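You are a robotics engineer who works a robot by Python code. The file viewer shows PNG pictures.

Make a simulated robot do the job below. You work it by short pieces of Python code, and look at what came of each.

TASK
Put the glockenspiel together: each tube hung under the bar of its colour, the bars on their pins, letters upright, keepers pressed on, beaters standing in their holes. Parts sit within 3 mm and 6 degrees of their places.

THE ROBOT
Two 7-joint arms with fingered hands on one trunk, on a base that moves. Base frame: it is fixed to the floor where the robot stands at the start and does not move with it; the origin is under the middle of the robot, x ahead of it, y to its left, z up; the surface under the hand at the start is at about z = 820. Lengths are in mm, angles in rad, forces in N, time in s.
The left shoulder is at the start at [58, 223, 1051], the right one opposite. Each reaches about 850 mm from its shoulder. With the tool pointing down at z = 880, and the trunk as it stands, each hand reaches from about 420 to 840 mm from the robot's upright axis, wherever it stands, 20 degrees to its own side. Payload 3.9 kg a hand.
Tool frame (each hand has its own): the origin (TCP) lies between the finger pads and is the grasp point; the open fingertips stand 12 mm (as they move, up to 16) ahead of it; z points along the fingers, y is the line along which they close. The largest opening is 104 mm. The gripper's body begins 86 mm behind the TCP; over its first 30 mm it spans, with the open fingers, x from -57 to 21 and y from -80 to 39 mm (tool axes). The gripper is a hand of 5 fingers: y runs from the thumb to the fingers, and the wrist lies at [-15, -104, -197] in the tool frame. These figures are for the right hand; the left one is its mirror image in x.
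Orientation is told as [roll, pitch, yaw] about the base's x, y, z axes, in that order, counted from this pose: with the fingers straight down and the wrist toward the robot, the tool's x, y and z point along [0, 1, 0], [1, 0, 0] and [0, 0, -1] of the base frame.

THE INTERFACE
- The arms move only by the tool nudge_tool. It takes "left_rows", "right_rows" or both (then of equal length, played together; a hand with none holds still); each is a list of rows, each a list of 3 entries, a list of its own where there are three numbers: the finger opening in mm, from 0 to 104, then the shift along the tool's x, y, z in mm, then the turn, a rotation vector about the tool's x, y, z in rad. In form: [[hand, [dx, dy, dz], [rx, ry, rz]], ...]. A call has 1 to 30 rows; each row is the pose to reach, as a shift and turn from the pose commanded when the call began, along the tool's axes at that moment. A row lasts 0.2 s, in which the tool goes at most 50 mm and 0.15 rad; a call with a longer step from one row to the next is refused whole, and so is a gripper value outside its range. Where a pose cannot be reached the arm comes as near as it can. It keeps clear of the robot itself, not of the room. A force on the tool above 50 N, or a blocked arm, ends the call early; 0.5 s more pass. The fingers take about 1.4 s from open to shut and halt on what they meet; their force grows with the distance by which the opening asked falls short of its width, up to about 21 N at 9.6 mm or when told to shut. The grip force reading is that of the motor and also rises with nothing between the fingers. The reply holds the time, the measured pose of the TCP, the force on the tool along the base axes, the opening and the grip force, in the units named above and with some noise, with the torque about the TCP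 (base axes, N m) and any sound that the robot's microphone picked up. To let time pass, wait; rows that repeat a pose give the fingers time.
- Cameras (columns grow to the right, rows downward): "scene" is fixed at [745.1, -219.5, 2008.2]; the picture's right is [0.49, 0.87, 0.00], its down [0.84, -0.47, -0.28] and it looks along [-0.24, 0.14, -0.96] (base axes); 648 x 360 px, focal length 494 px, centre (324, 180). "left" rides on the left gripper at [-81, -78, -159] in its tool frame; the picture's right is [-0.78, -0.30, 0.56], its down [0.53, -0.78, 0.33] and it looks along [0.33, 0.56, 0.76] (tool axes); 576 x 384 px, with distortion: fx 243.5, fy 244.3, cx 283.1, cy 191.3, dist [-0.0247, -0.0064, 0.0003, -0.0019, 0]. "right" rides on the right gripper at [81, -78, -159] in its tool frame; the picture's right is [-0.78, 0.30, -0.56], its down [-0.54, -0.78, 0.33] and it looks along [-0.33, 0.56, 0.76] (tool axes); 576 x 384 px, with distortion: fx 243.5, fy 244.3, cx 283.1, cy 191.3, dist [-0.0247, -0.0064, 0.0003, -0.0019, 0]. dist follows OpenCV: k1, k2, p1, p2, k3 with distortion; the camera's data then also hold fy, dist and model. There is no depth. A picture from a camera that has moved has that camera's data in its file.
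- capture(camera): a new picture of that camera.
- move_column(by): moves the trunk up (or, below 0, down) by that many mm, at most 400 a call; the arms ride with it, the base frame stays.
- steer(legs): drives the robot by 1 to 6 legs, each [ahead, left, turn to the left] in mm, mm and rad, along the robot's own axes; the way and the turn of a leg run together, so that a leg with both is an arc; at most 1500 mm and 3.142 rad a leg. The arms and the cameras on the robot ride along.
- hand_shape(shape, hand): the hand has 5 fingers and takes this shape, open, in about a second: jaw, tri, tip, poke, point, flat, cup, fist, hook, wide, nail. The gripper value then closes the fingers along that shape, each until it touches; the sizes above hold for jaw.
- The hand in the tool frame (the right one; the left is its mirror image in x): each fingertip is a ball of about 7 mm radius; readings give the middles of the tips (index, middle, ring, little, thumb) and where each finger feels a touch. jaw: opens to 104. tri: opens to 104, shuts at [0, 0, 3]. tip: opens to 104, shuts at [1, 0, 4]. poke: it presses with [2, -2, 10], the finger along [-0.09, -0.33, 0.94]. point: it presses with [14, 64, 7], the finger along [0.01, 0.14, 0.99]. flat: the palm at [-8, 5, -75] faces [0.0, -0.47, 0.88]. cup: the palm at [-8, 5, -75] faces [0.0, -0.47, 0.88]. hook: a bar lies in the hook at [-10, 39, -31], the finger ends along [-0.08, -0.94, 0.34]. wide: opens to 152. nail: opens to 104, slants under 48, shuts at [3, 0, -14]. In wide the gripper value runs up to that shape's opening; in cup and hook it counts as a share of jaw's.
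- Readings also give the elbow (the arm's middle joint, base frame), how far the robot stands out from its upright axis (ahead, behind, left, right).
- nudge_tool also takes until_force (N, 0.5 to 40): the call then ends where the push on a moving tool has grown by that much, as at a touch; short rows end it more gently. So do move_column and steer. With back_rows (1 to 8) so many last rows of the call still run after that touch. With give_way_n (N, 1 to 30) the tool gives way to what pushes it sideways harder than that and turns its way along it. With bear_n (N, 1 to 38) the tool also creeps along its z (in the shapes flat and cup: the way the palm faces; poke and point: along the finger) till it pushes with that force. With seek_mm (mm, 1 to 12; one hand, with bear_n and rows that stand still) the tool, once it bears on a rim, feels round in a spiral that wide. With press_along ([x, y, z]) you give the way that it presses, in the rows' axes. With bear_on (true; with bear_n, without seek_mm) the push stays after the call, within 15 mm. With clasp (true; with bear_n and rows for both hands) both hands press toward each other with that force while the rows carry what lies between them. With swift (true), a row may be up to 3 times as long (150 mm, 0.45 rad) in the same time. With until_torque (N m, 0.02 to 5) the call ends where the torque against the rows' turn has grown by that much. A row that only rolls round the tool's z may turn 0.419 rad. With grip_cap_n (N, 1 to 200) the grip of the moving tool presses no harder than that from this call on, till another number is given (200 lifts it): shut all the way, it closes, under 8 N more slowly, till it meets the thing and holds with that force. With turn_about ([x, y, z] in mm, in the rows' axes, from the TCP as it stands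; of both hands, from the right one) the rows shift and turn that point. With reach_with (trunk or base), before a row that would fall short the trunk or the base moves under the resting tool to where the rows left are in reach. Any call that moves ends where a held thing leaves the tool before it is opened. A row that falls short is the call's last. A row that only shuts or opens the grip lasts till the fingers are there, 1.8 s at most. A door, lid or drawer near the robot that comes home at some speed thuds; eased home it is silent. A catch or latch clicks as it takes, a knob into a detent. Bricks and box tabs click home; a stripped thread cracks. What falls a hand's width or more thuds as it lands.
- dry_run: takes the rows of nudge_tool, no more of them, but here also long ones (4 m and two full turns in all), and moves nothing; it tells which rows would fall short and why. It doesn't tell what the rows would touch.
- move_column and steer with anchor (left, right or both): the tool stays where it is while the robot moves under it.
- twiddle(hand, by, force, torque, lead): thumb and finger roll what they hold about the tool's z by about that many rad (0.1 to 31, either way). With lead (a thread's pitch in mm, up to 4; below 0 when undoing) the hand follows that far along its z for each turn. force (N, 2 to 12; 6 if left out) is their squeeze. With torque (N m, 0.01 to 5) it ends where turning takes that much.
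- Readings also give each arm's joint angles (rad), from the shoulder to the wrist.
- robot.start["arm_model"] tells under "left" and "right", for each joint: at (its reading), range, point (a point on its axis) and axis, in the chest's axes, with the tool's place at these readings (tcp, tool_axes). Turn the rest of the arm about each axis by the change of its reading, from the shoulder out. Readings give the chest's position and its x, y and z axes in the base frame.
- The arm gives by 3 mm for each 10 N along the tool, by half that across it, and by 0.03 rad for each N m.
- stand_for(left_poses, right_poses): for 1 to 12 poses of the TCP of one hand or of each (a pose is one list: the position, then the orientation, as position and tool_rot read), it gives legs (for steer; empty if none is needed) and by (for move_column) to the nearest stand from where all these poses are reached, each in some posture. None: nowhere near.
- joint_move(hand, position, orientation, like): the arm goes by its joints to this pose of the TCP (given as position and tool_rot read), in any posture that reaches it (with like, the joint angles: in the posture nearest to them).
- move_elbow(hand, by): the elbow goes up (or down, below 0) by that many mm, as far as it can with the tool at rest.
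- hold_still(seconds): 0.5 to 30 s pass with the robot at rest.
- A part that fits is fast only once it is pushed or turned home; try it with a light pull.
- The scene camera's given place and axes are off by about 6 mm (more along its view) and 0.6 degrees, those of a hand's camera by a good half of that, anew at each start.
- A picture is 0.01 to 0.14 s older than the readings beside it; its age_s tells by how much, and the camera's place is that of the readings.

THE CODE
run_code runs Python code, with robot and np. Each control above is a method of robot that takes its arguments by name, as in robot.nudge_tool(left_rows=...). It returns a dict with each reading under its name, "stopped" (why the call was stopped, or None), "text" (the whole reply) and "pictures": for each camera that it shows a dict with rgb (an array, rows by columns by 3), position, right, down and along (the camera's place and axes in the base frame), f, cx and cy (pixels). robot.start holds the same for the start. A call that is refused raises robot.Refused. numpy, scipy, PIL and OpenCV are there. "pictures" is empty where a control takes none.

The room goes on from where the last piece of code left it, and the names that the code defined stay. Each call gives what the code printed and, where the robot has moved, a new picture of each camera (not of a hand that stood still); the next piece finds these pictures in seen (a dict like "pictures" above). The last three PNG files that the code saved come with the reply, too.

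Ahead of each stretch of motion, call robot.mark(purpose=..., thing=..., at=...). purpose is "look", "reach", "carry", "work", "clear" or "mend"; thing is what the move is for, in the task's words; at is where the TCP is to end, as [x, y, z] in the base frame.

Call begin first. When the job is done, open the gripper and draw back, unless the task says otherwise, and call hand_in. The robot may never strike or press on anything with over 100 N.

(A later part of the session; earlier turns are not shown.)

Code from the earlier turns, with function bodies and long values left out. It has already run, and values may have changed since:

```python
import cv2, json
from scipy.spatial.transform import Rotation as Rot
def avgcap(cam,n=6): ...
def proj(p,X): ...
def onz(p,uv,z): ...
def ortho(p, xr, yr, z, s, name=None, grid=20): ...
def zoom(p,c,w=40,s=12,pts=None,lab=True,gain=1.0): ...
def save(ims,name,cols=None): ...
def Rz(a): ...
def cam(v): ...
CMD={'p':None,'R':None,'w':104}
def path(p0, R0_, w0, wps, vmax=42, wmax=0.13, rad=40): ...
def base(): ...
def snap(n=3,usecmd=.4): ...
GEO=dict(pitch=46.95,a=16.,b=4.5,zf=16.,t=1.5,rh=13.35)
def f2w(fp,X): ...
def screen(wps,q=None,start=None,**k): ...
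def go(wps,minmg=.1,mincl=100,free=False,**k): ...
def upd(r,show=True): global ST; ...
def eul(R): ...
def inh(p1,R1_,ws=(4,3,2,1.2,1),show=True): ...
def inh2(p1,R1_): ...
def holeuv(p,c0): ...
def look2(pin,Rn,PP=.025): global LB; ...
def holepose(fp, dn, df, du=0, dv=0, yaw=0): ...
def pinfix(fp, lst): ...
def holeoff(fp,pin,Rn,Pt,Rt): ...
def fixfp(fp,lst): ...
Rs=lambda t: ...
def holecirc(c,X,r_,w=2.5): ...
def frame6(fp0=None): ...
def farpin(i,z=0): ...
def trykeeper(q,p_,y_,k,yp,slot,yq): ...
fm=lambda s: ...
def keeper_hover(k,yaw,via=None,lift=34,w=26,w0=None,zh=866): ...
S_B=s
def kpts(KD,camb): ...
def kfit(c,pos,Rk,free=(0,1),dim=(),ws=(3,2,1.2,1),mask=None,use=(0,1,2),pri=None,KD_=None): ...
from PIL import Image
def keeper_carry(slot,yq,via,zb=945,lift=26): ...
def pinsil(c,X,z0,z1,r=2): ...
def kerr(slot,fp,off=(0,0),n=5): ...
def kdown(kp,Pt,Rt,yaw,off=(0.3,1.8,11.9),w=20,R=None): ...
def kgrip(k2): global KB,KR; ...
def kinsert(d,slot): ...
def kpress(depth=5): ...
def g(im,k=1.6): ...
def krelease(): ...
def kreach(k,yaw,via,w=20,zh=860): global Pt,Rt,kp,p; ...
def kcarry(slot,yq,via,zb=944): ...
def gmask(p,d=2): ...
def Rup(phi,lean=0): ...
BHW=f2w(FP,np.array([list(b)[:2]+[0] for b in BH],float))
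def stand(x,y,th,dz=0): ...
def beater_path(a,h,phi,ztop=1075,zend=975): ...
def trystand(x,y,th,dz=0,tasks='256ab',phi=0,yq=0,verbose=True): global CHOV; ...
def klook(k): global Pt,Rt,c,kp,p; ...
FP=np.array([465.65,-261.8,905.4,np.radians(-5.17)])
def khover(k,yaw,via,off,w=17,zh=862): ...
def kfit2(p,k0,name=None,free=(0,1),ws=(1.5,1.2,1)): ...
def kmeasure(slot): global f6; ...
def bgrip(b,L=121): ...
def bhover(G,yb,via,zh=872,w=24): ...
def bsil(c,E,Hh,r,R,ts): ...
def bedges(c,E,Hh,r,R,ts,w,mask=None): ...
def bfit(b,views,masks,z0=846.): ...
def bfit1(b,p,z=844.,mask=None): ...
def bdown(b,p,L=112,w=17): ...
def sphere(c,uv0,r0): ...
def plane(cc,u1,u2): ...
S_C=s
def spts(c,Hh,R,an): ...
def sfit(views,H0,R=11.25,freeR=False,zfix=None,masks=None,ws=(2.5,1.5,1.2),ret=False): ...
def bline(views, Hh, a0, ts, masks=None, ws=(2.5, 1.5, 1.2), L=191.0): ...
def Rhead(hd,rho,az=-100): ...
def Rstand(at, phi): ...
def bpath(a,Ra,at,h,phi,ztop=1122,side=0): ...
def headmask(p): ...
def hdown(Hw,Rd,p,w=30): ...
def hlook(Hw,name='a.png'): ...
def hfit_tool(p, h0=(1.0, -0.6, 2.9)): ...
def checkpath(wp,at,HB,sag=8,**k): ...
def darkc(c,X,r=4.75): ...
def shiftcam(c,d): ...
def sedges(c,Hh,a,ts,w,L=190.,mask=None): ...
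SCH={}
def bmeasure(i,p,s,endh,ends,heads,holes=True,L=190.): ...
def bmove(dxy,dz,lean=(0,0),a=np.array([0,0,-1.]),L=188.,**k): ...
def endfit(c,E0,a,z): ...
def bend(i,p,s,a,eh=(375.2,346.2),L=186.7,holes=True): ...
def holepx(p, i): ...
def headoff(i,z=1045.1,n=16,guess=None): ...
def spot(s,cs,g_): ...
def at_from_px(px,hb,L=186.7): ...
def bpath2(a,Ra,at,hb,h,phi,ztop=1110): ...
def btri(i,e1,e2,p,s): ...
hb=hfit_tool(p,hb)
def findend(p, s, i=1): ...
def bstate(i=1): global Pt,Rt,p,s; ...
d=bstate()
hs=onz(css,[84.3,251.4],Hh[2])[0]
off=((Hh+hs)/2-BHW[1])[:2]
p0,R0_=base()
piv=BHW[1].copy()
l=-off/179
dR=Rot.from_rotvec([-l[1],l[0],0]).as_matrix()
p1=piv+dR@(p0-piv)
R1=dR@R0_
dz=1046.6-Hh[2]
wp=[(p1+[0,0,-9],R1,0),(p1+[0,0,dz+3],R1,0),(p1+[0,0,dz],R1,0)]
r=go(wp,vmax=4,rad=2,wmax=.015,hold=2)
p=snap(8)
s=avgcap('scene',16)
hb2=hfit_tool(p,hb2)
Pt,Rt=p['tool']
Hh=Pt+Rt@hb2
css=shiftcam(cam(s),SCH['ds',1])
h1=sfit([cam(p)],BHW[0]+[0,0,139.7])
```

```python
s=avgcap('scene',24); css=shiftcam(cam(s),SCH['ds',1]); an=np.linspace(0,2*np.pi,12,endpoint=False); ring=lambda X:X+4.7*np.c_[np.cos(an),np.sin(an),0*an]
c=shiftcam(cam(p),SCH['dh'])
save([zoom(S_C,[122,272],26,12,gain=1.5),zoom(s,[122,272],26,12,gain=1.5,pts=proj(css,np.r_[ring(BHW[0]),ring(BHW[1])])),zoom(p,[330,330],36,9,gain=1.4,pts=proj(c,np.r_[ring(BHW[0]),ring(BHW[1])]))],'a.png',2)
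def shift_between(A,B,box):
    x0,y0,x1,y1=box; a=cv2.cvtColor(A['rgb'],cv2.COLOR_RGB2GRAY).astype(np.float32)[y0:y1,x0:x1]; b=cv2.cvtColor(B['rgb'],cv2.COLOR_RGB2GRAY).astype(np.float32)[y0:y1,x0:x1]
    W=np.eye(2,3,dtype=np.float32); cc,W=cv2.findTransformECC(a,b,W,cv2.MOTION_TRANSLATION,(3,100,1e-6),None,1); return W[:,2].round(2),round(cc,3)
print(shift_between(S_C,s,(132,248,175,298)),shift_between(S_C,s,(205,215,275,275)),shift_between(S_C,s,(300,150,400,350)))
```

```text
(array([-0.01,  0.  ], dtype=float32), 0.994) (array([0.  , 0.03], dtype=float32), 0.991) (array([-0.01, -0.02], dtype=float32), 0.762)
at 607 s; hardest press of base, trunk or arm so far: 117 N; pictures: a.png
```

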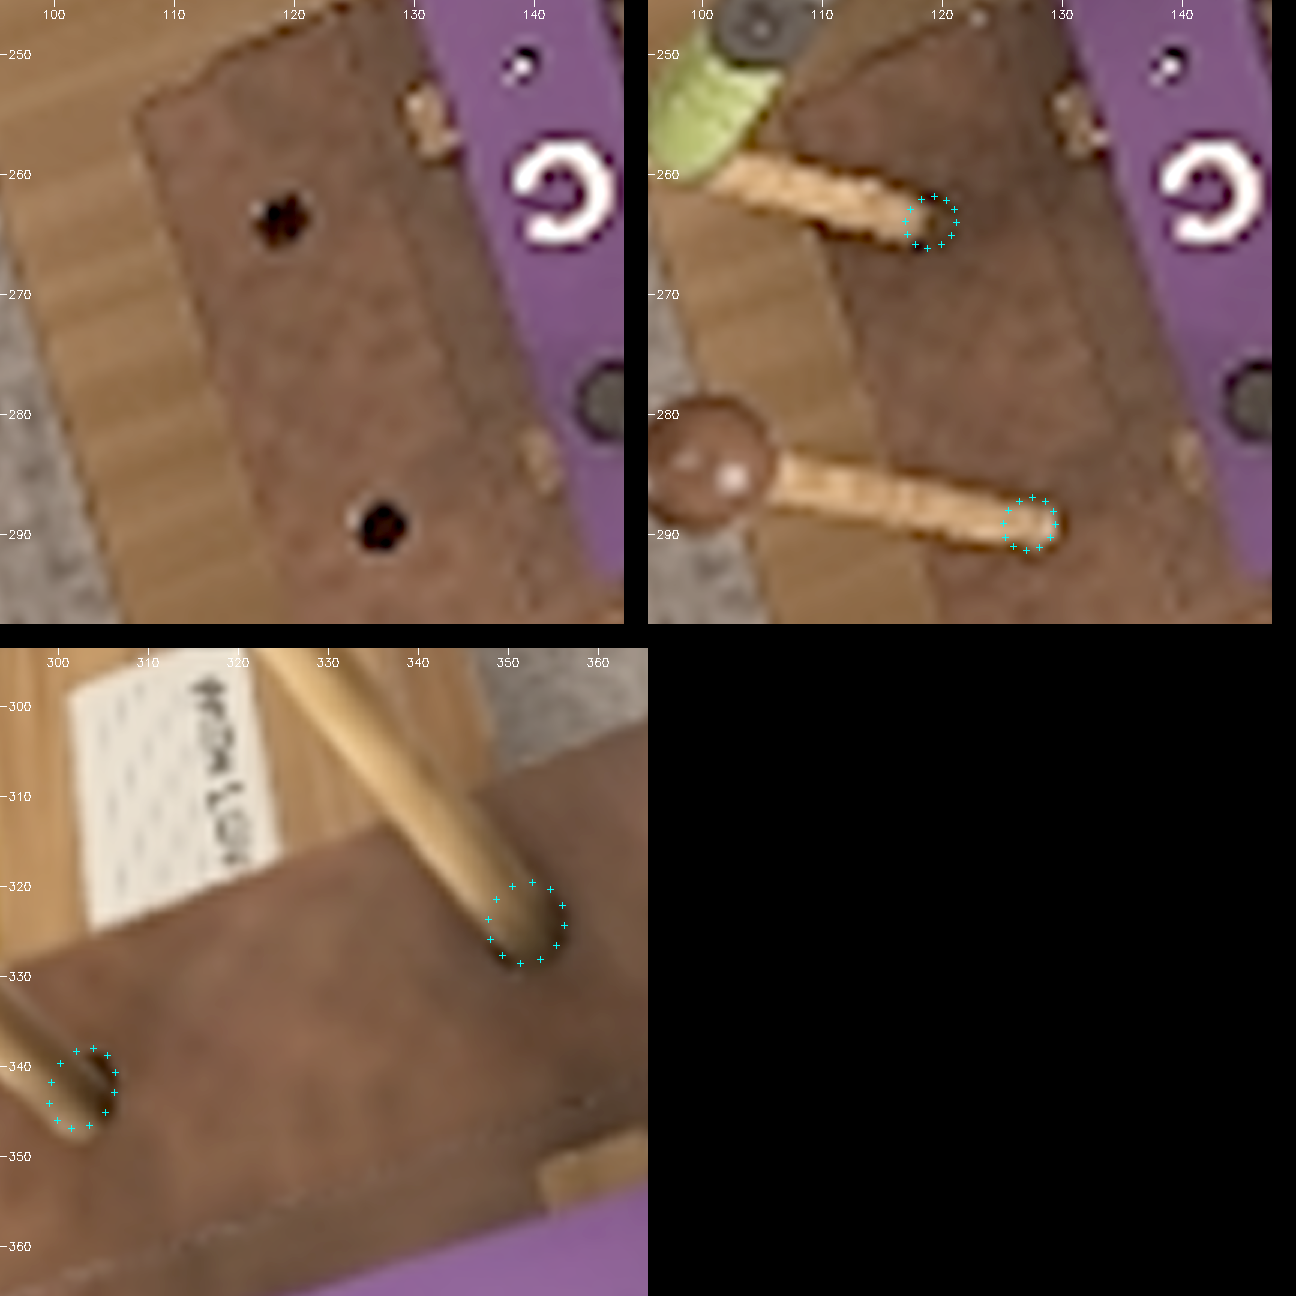

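```python
p0,R0_=base(); r=go([(p0+[-.6,2.2,-1.2],R0_,0),(p0+[-.6,2.2,-3.2],R0_,0)],vmax=1.8,rad=.5,hold=2); print(r.get('right_touch'))
s=avgcap('scene',16); css=shiftcam(cam(s),SCH['ds',1]); SPX=np.array([2.55,1.05])
print('first',(onz(css,spot(s,css,BHW[0]+[0,0,139.7])-SPX,1045.1)[0]-BHW[0]).round(2))
o=onz(css,spot(s,css,BHW[1]+[0,0,139.7])-SPX,1045.1)[0]-BHW[1]; print('held',o.round(2)); p=snap(4); hb3=hfit_tool(p,hb2); print((p['tool'][0]+p['tool'][1]@hb3-BHW[1]).round(2))
if np.hypot(*o[:2])<2.3:
    robot.mark(purpose='clear',thing='beater',at=(base()[0]+[-20,20,70]).round().tolist())
    r=upd(robot.nudge_tool(right_rows=[[w,[0,0,0],[0,0,0]] for w in (14,18,22,27,32,38)])); CMD['w']=38; print(r.get('right_touch'))
    s=avgcap('scene',16); o=onz(css,spot(s,css,BHW[1]+[0,0,139.7])-SPX,1045.1)[0]-BHW[1]; print('free',o.round(2))
p=snap(6); save([zoom(p,[285,280],75,4,gain=1.2),zoom(s,[105,270],25,12,gain=1.2,pts=proj(css,np.array([B+[0,0,h] for B in BHW for h in (0,40,80,139.7)])))],'a.png',2)
```

```text
t 608.9 stop None | p [409.5, -539.1, 1044.1] o [  73.1  -11.1 -124.5] F [-0.1, 0.6, 0.8] w 17.0 3.8 | q [ 1.98  2.3  -1.56  1.44  0.11 -0.85  2.46] el [58.7, -176.8, 1014.8]
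[[6.8, 11.2, 3.5], [-4.7, 10.1, 2.6], None, None, [0.9, -9.3, 1.9]]
first [  0.64   0.19 139.7 ]
held [5.000e-02 8.600e-01 1.397e+02]
head in tool [2.03 1.72] 0.24 28
[  0.24   3.61 139.66]
t 611.1 stop None | p [409.4, -539.3, 1043.8] o [  73.   -11.1 -124.5] F [0.3, -0.2, 0.1] w 36.6 0.1 | q [ 1.98  2.3  -1.56  1.44  0.11 -0.85  2.46] el [58.7, -176.8, 1014.8]
None
free [3.580e+00 1.300e-01 1.397e+02]
at 611 s; hardest press of base, trunk or arm so far: 117 N; pictures: scene, right, a.png
```

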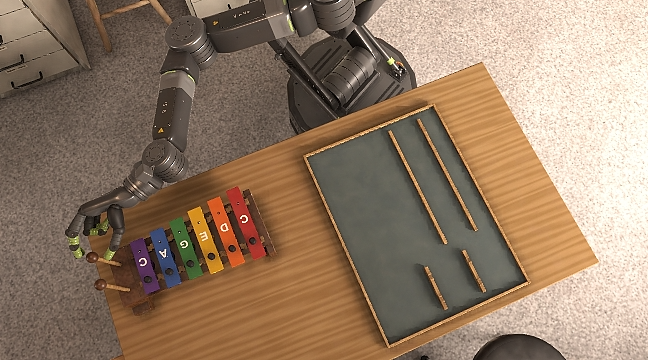

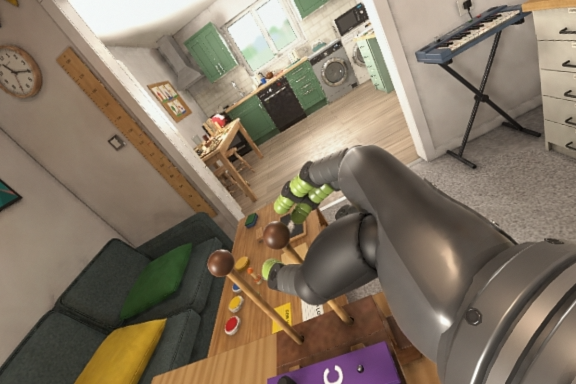

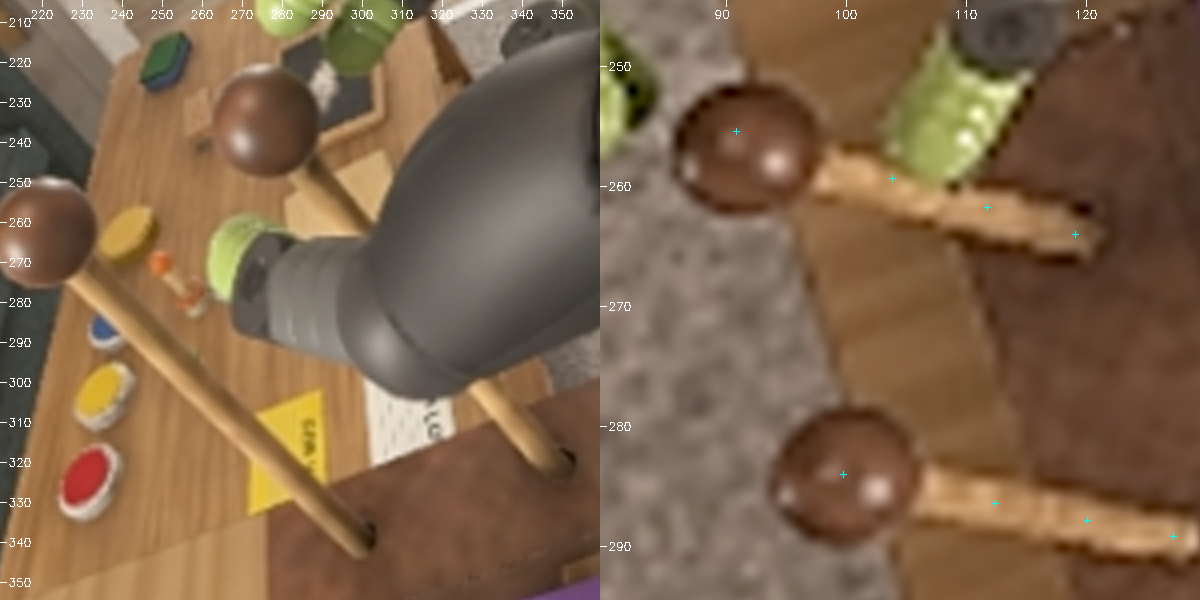

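```python
r=upd(robot.hold_still(seconds=1.2))
s=avgcap('scene',16); o=onz(css,spot(s,css,BHW[1]+[3,0,139.7])-SPX,1045.1)[0]-BHW[1]; print('free',o.round(2))
p=snap(8); c=cam(p); h0=sfit([c,css],BHW[0]+[0,0,139.7]); h1=sfit([c,css],BHW[1]+[3,0,139.7],masks=[headmask(p),None]); print(h0[:3]-BHW[0],h1[:3]-BHW[1])
save([zoom(p,[285,280],75,4,gain=1.2),zoom(s,[105,270],25,12,gain=1.2,pts=proj(css,np.array([B+[0,0,h] for B in BHW for h in (0,40,80,139.7)])))],'a.png',2)
```

```text
t 612.3 stop None | p [409.4, -539.3, 1043.8] o [  73.   -11.1 -124.5] F [-0.8, -0.2, -0.3] w 36.6 0.0 | q [ 1.98  2.3  -1.56  1.44  0.11 -0.85  2.46] el [58.7, -176.8, 1014.8]
free [3.570e+00 1.200e-01 1.397e+02]
[ 469.81 -549.76 1045.05   11.25] 0.19 [33, 25]
[ 412.88 -548.87 1045.13   11.25] 0.21 [8, 21]
[  0.24902295   2.47262256 139.64597955] [  2.67893951  -2.01051679 139.7283851 ]
at 612 s; hardest press of base, trunk or arm so far: 117 N; pictures: scene, a.png
```

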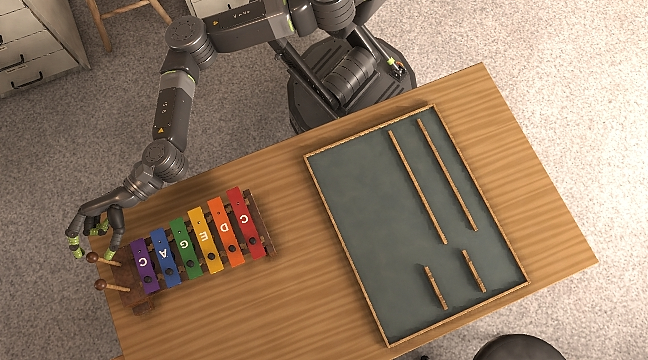

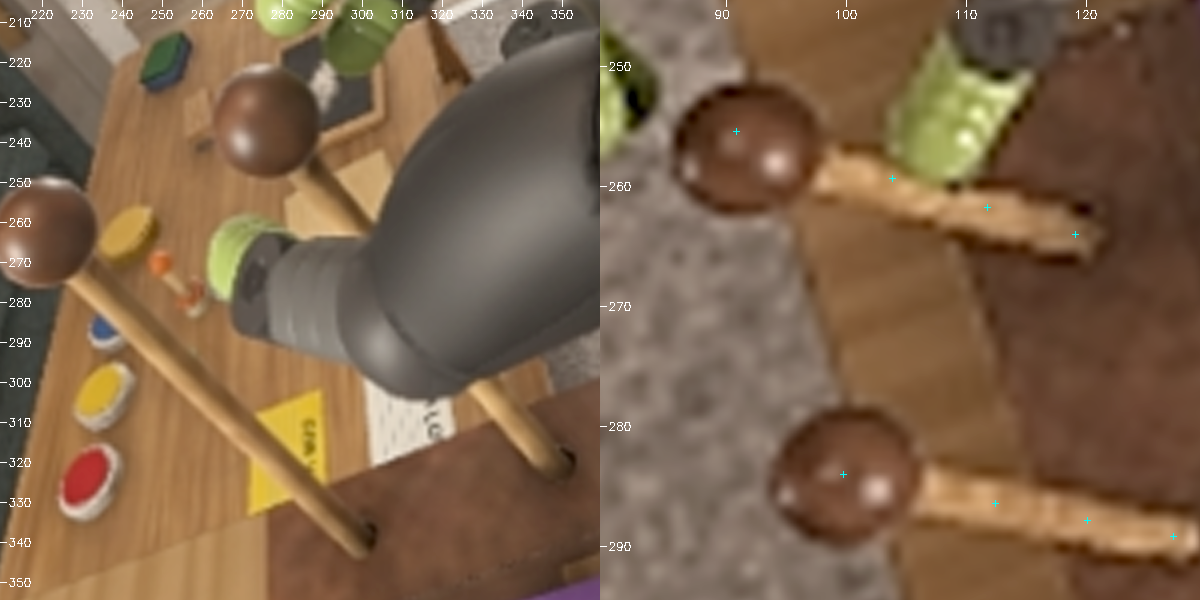

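```python
EXTRA=[list(B+[0,0,h]) for B in BHW for h in (40,80,120,150)]
p0,R0_=base(); bk=-Rz(np.radians(-38))[:,0]
Rf=Rot.from_rotvec(np.radians(-14)*np.cross([0,0,1.],bk)).as_matrix()@R0_
wp=[(p0+16*bk+[0,0,6],R0_,40),(p0+38*bk+[0,0,30],R0_,50),(np.array([385,-430,1115]),R0_,70),(np.array([400,-300,1130]),Rf,90)]
print(fm(screen(wp,vmax=30,rad=15)),Rf[:,2])
for P,R,w in path(p0,R0_,38,wp,vmax=30,rad=15)[:6]: print(P.round(),round(w),((BHW[1]+[3.5,0,139.7]-P)@R).round(),((BHW[0]+[0,0,139.7]-P)@R).round())
robot.mark(purpose='clear',thing='beater',at=[400,-300,1130])
r=go(wp,vmax=30,rad=15,hold=1)
p=snap(8); s=avgcap('scene',24); S_F=s; P_F=p
save(zoom(s,[185,255],105,5,gain=1.15),'a.png'); Image.fromarray(p['rgb']).resize((1152,768),Image.LANCZOS).save('b.png')
for i in (0,1): print((onz(css,spot(s,css,BHW[i]+[1.5*i,0,139.7])-SPX,1045.1)[0]-BHW[i]).round(1))
```

```text
357/184/0.13(j2) [ 0.67797884 -0.52849438 -0.51091915]
[ 397. -532. 1051.] 40 [ 1.  2. 23.] [ 20. -25.  68.]
[ 382. -518. 1069.] 49 [-11.   1.  48.] [  8. -26.  93.]
[ 380. -495. 1084.] 55 [-24.  16.  67.] [ -5. -11. 113.]
[ 382. -469. 1097.] 61 [-36.  36.  85.] [-17.   9. 130.]
[ 384. -442. 1109.] 67 [-48.  56. 102.] [-29.  29. 148.]
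[ 387. -415. 1117.] 72 [-52.  79. 120.] [-32.  52. 165.]
t 615.3 stop None | p [400.6, -299.5, 1130.3] o [  58.7   -9.9 -122.3] F [0.9, 0.1, 0.2] w 90.3 0.0 | q [ 1.74  2.3  -1.1   2.22  0.54 -1.79  2.29] el [47.8, -180.3, 1074.7]
[  0.7   0.2 139.7]
[  3.6   0.2 139.7]
at 615 s; hardest press of base, trunk or arm so far: 117 N; pictures: scene, right, a.png, b.png
```

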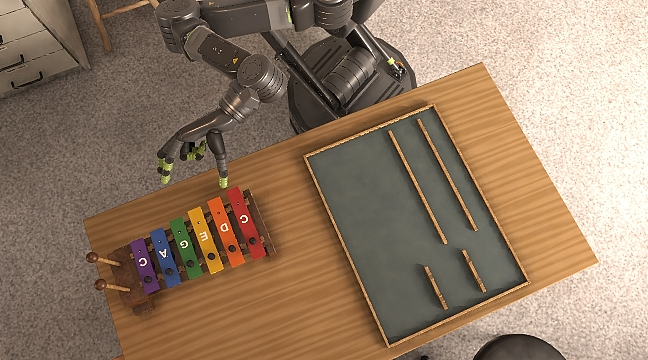

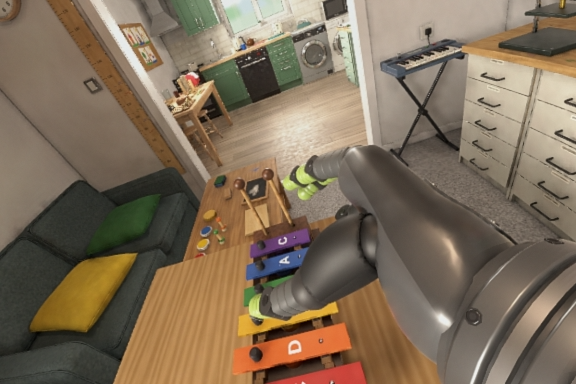

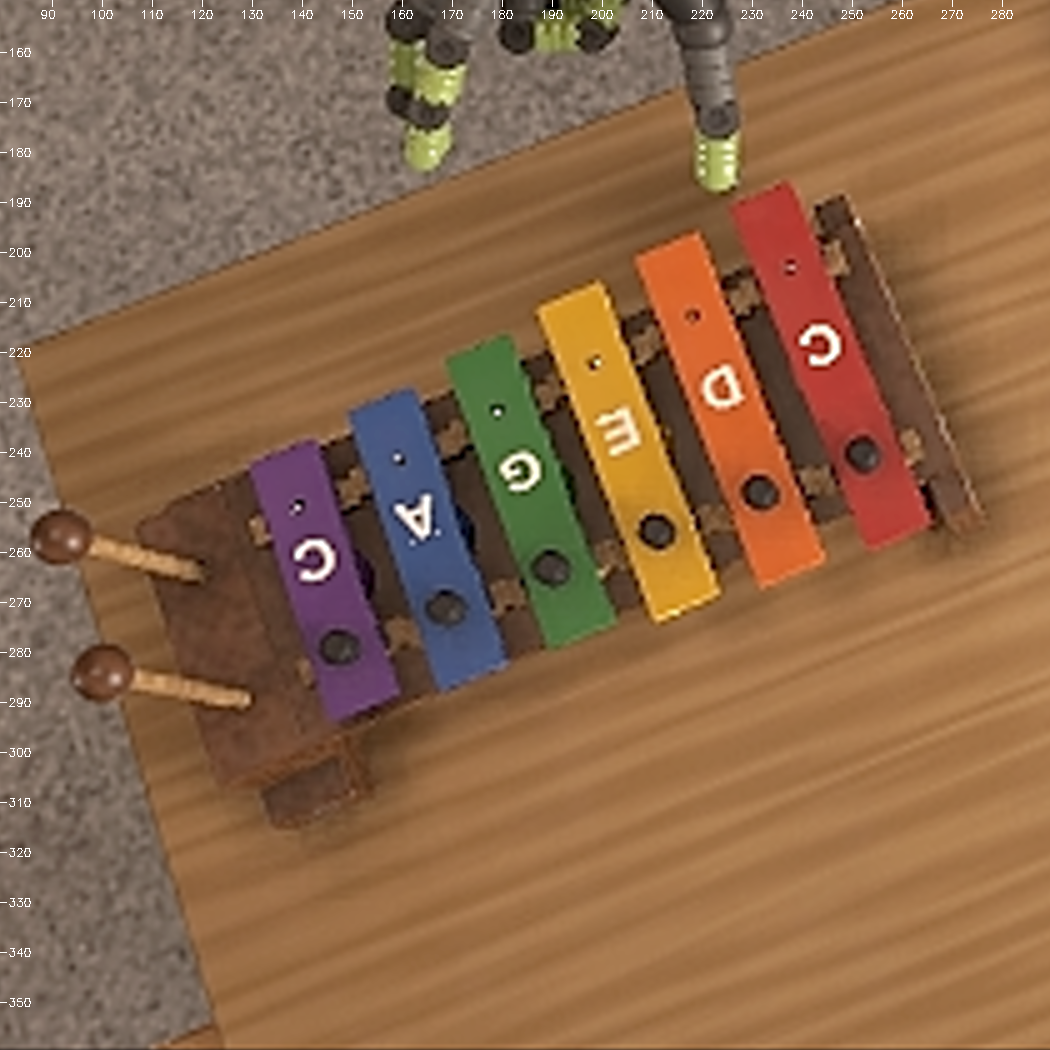

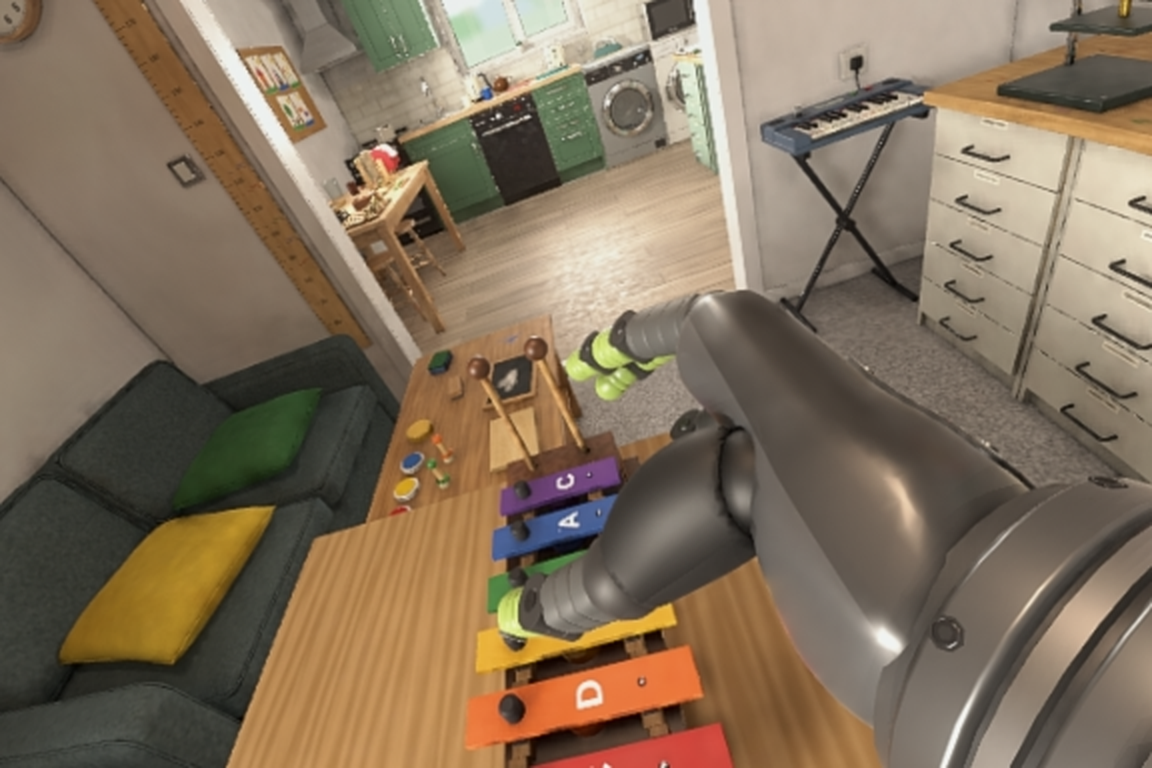

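```python
cs=cam(S_F)
def grayf(A): return cv2.cvtColor(A['rgb'],cv2.COLOR_RGB2GRAY).astype(np.float32)
for i in range(1,7):
    X=farpin(i,936.); q=proj(cs,X)[0]; x0,y0=int(round(q[0])),int(round(q[1])); w=S_F['rgb'][y0-7:y0+8,x0-7:x0+8].astype(float); sat=(w.max(2)-w.min(2))/np.maximum(w.max(2),1); m=((sat<.38)&(w.max(2)<150))*1.; ys,xs=np.mgrid[y0-7:y0+8,x0-7:x0+8]; m*=np.hypot(xs-q[0],ys-q[1])<5.5
    u=np.array([(m*xs).sum(),(m*ys).sum()])/m.sum(); k=(onz(cs,u,934)[0]-X)[:2]
    L=f2w(FP,[0,-GEO['pitch']*(i-1),20.6])[0]; q=proj(cs,L)[0].round().astype(int); sh,cc=shift_between(S_B,S_F,(q[0]-7,q[1]-8,q[0]+7,q[1]+8))
    print('slot',i,'keeper off pin mm',k.round(1),'| bar moved since it was laid, mm',(sh*2.3).round(1),cc)
im=g(ortho(cs,(350,570),(-600,-200),915,3,grid=0),1.7); save([im,zoom(P_F,[285,300],75,4.4 and 4,gain=1.7)],'a.png',1)
```

```text
slot 1 keeper off pin mm [0. 1.] | bar moved since it was laid, mm [ 0.  -0.1] 0.983
slot 2 keeper off pin mm [0.1 0.4] | bar moved since it was laid, mm [ 0.  -0.1] 0.998
slot 3 keeper off pin mm [-0.4  0.3] | bar moved since it was laid, mm [-0.  0.] 0.996
slot 4 keeper off pin mm [ 0.  -0.5] | bar moved since it was laid, mm [0. 0.] 0.999
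slot 5 keeper off pin mm [ 0. -1.] | bar moved since it was laid, mm [0.1 0. ] 0.999
slot 6 keeper off pin mm [ 0.5 -0.3] | bar moved since it was laid, mm [-0. -0.] 0.999
at 615 s; hardest press of base, trunk or arm so far: 117 N; pictures: a.png
```

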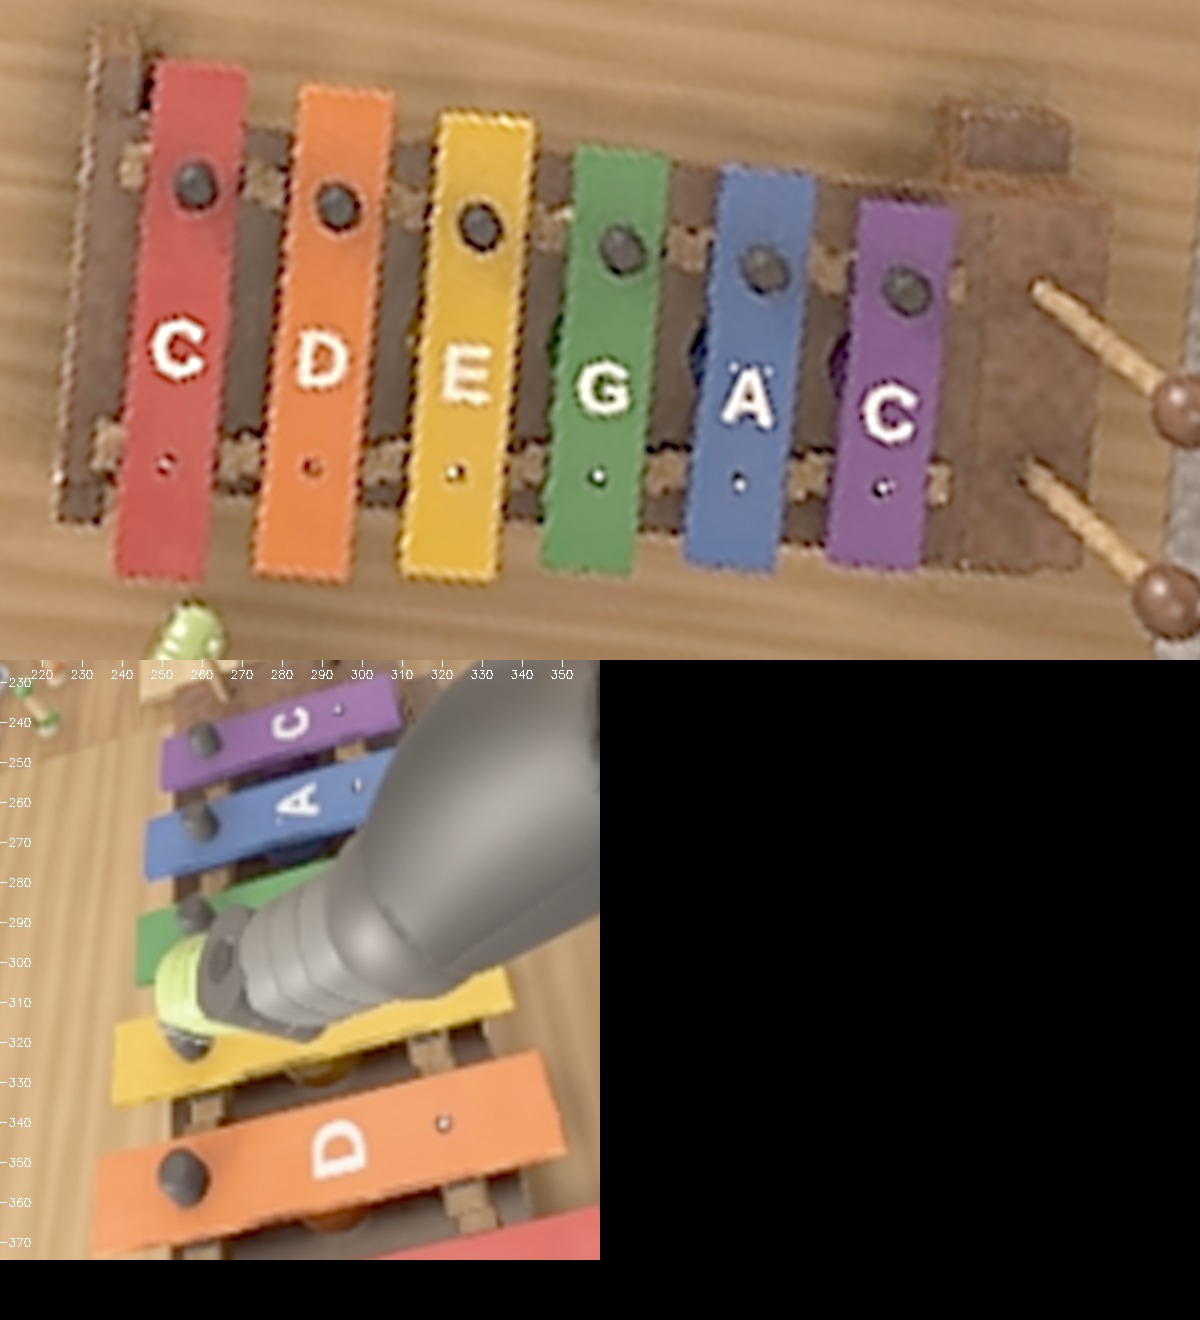

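Request:
hand_in()

```text
Handed in.
```

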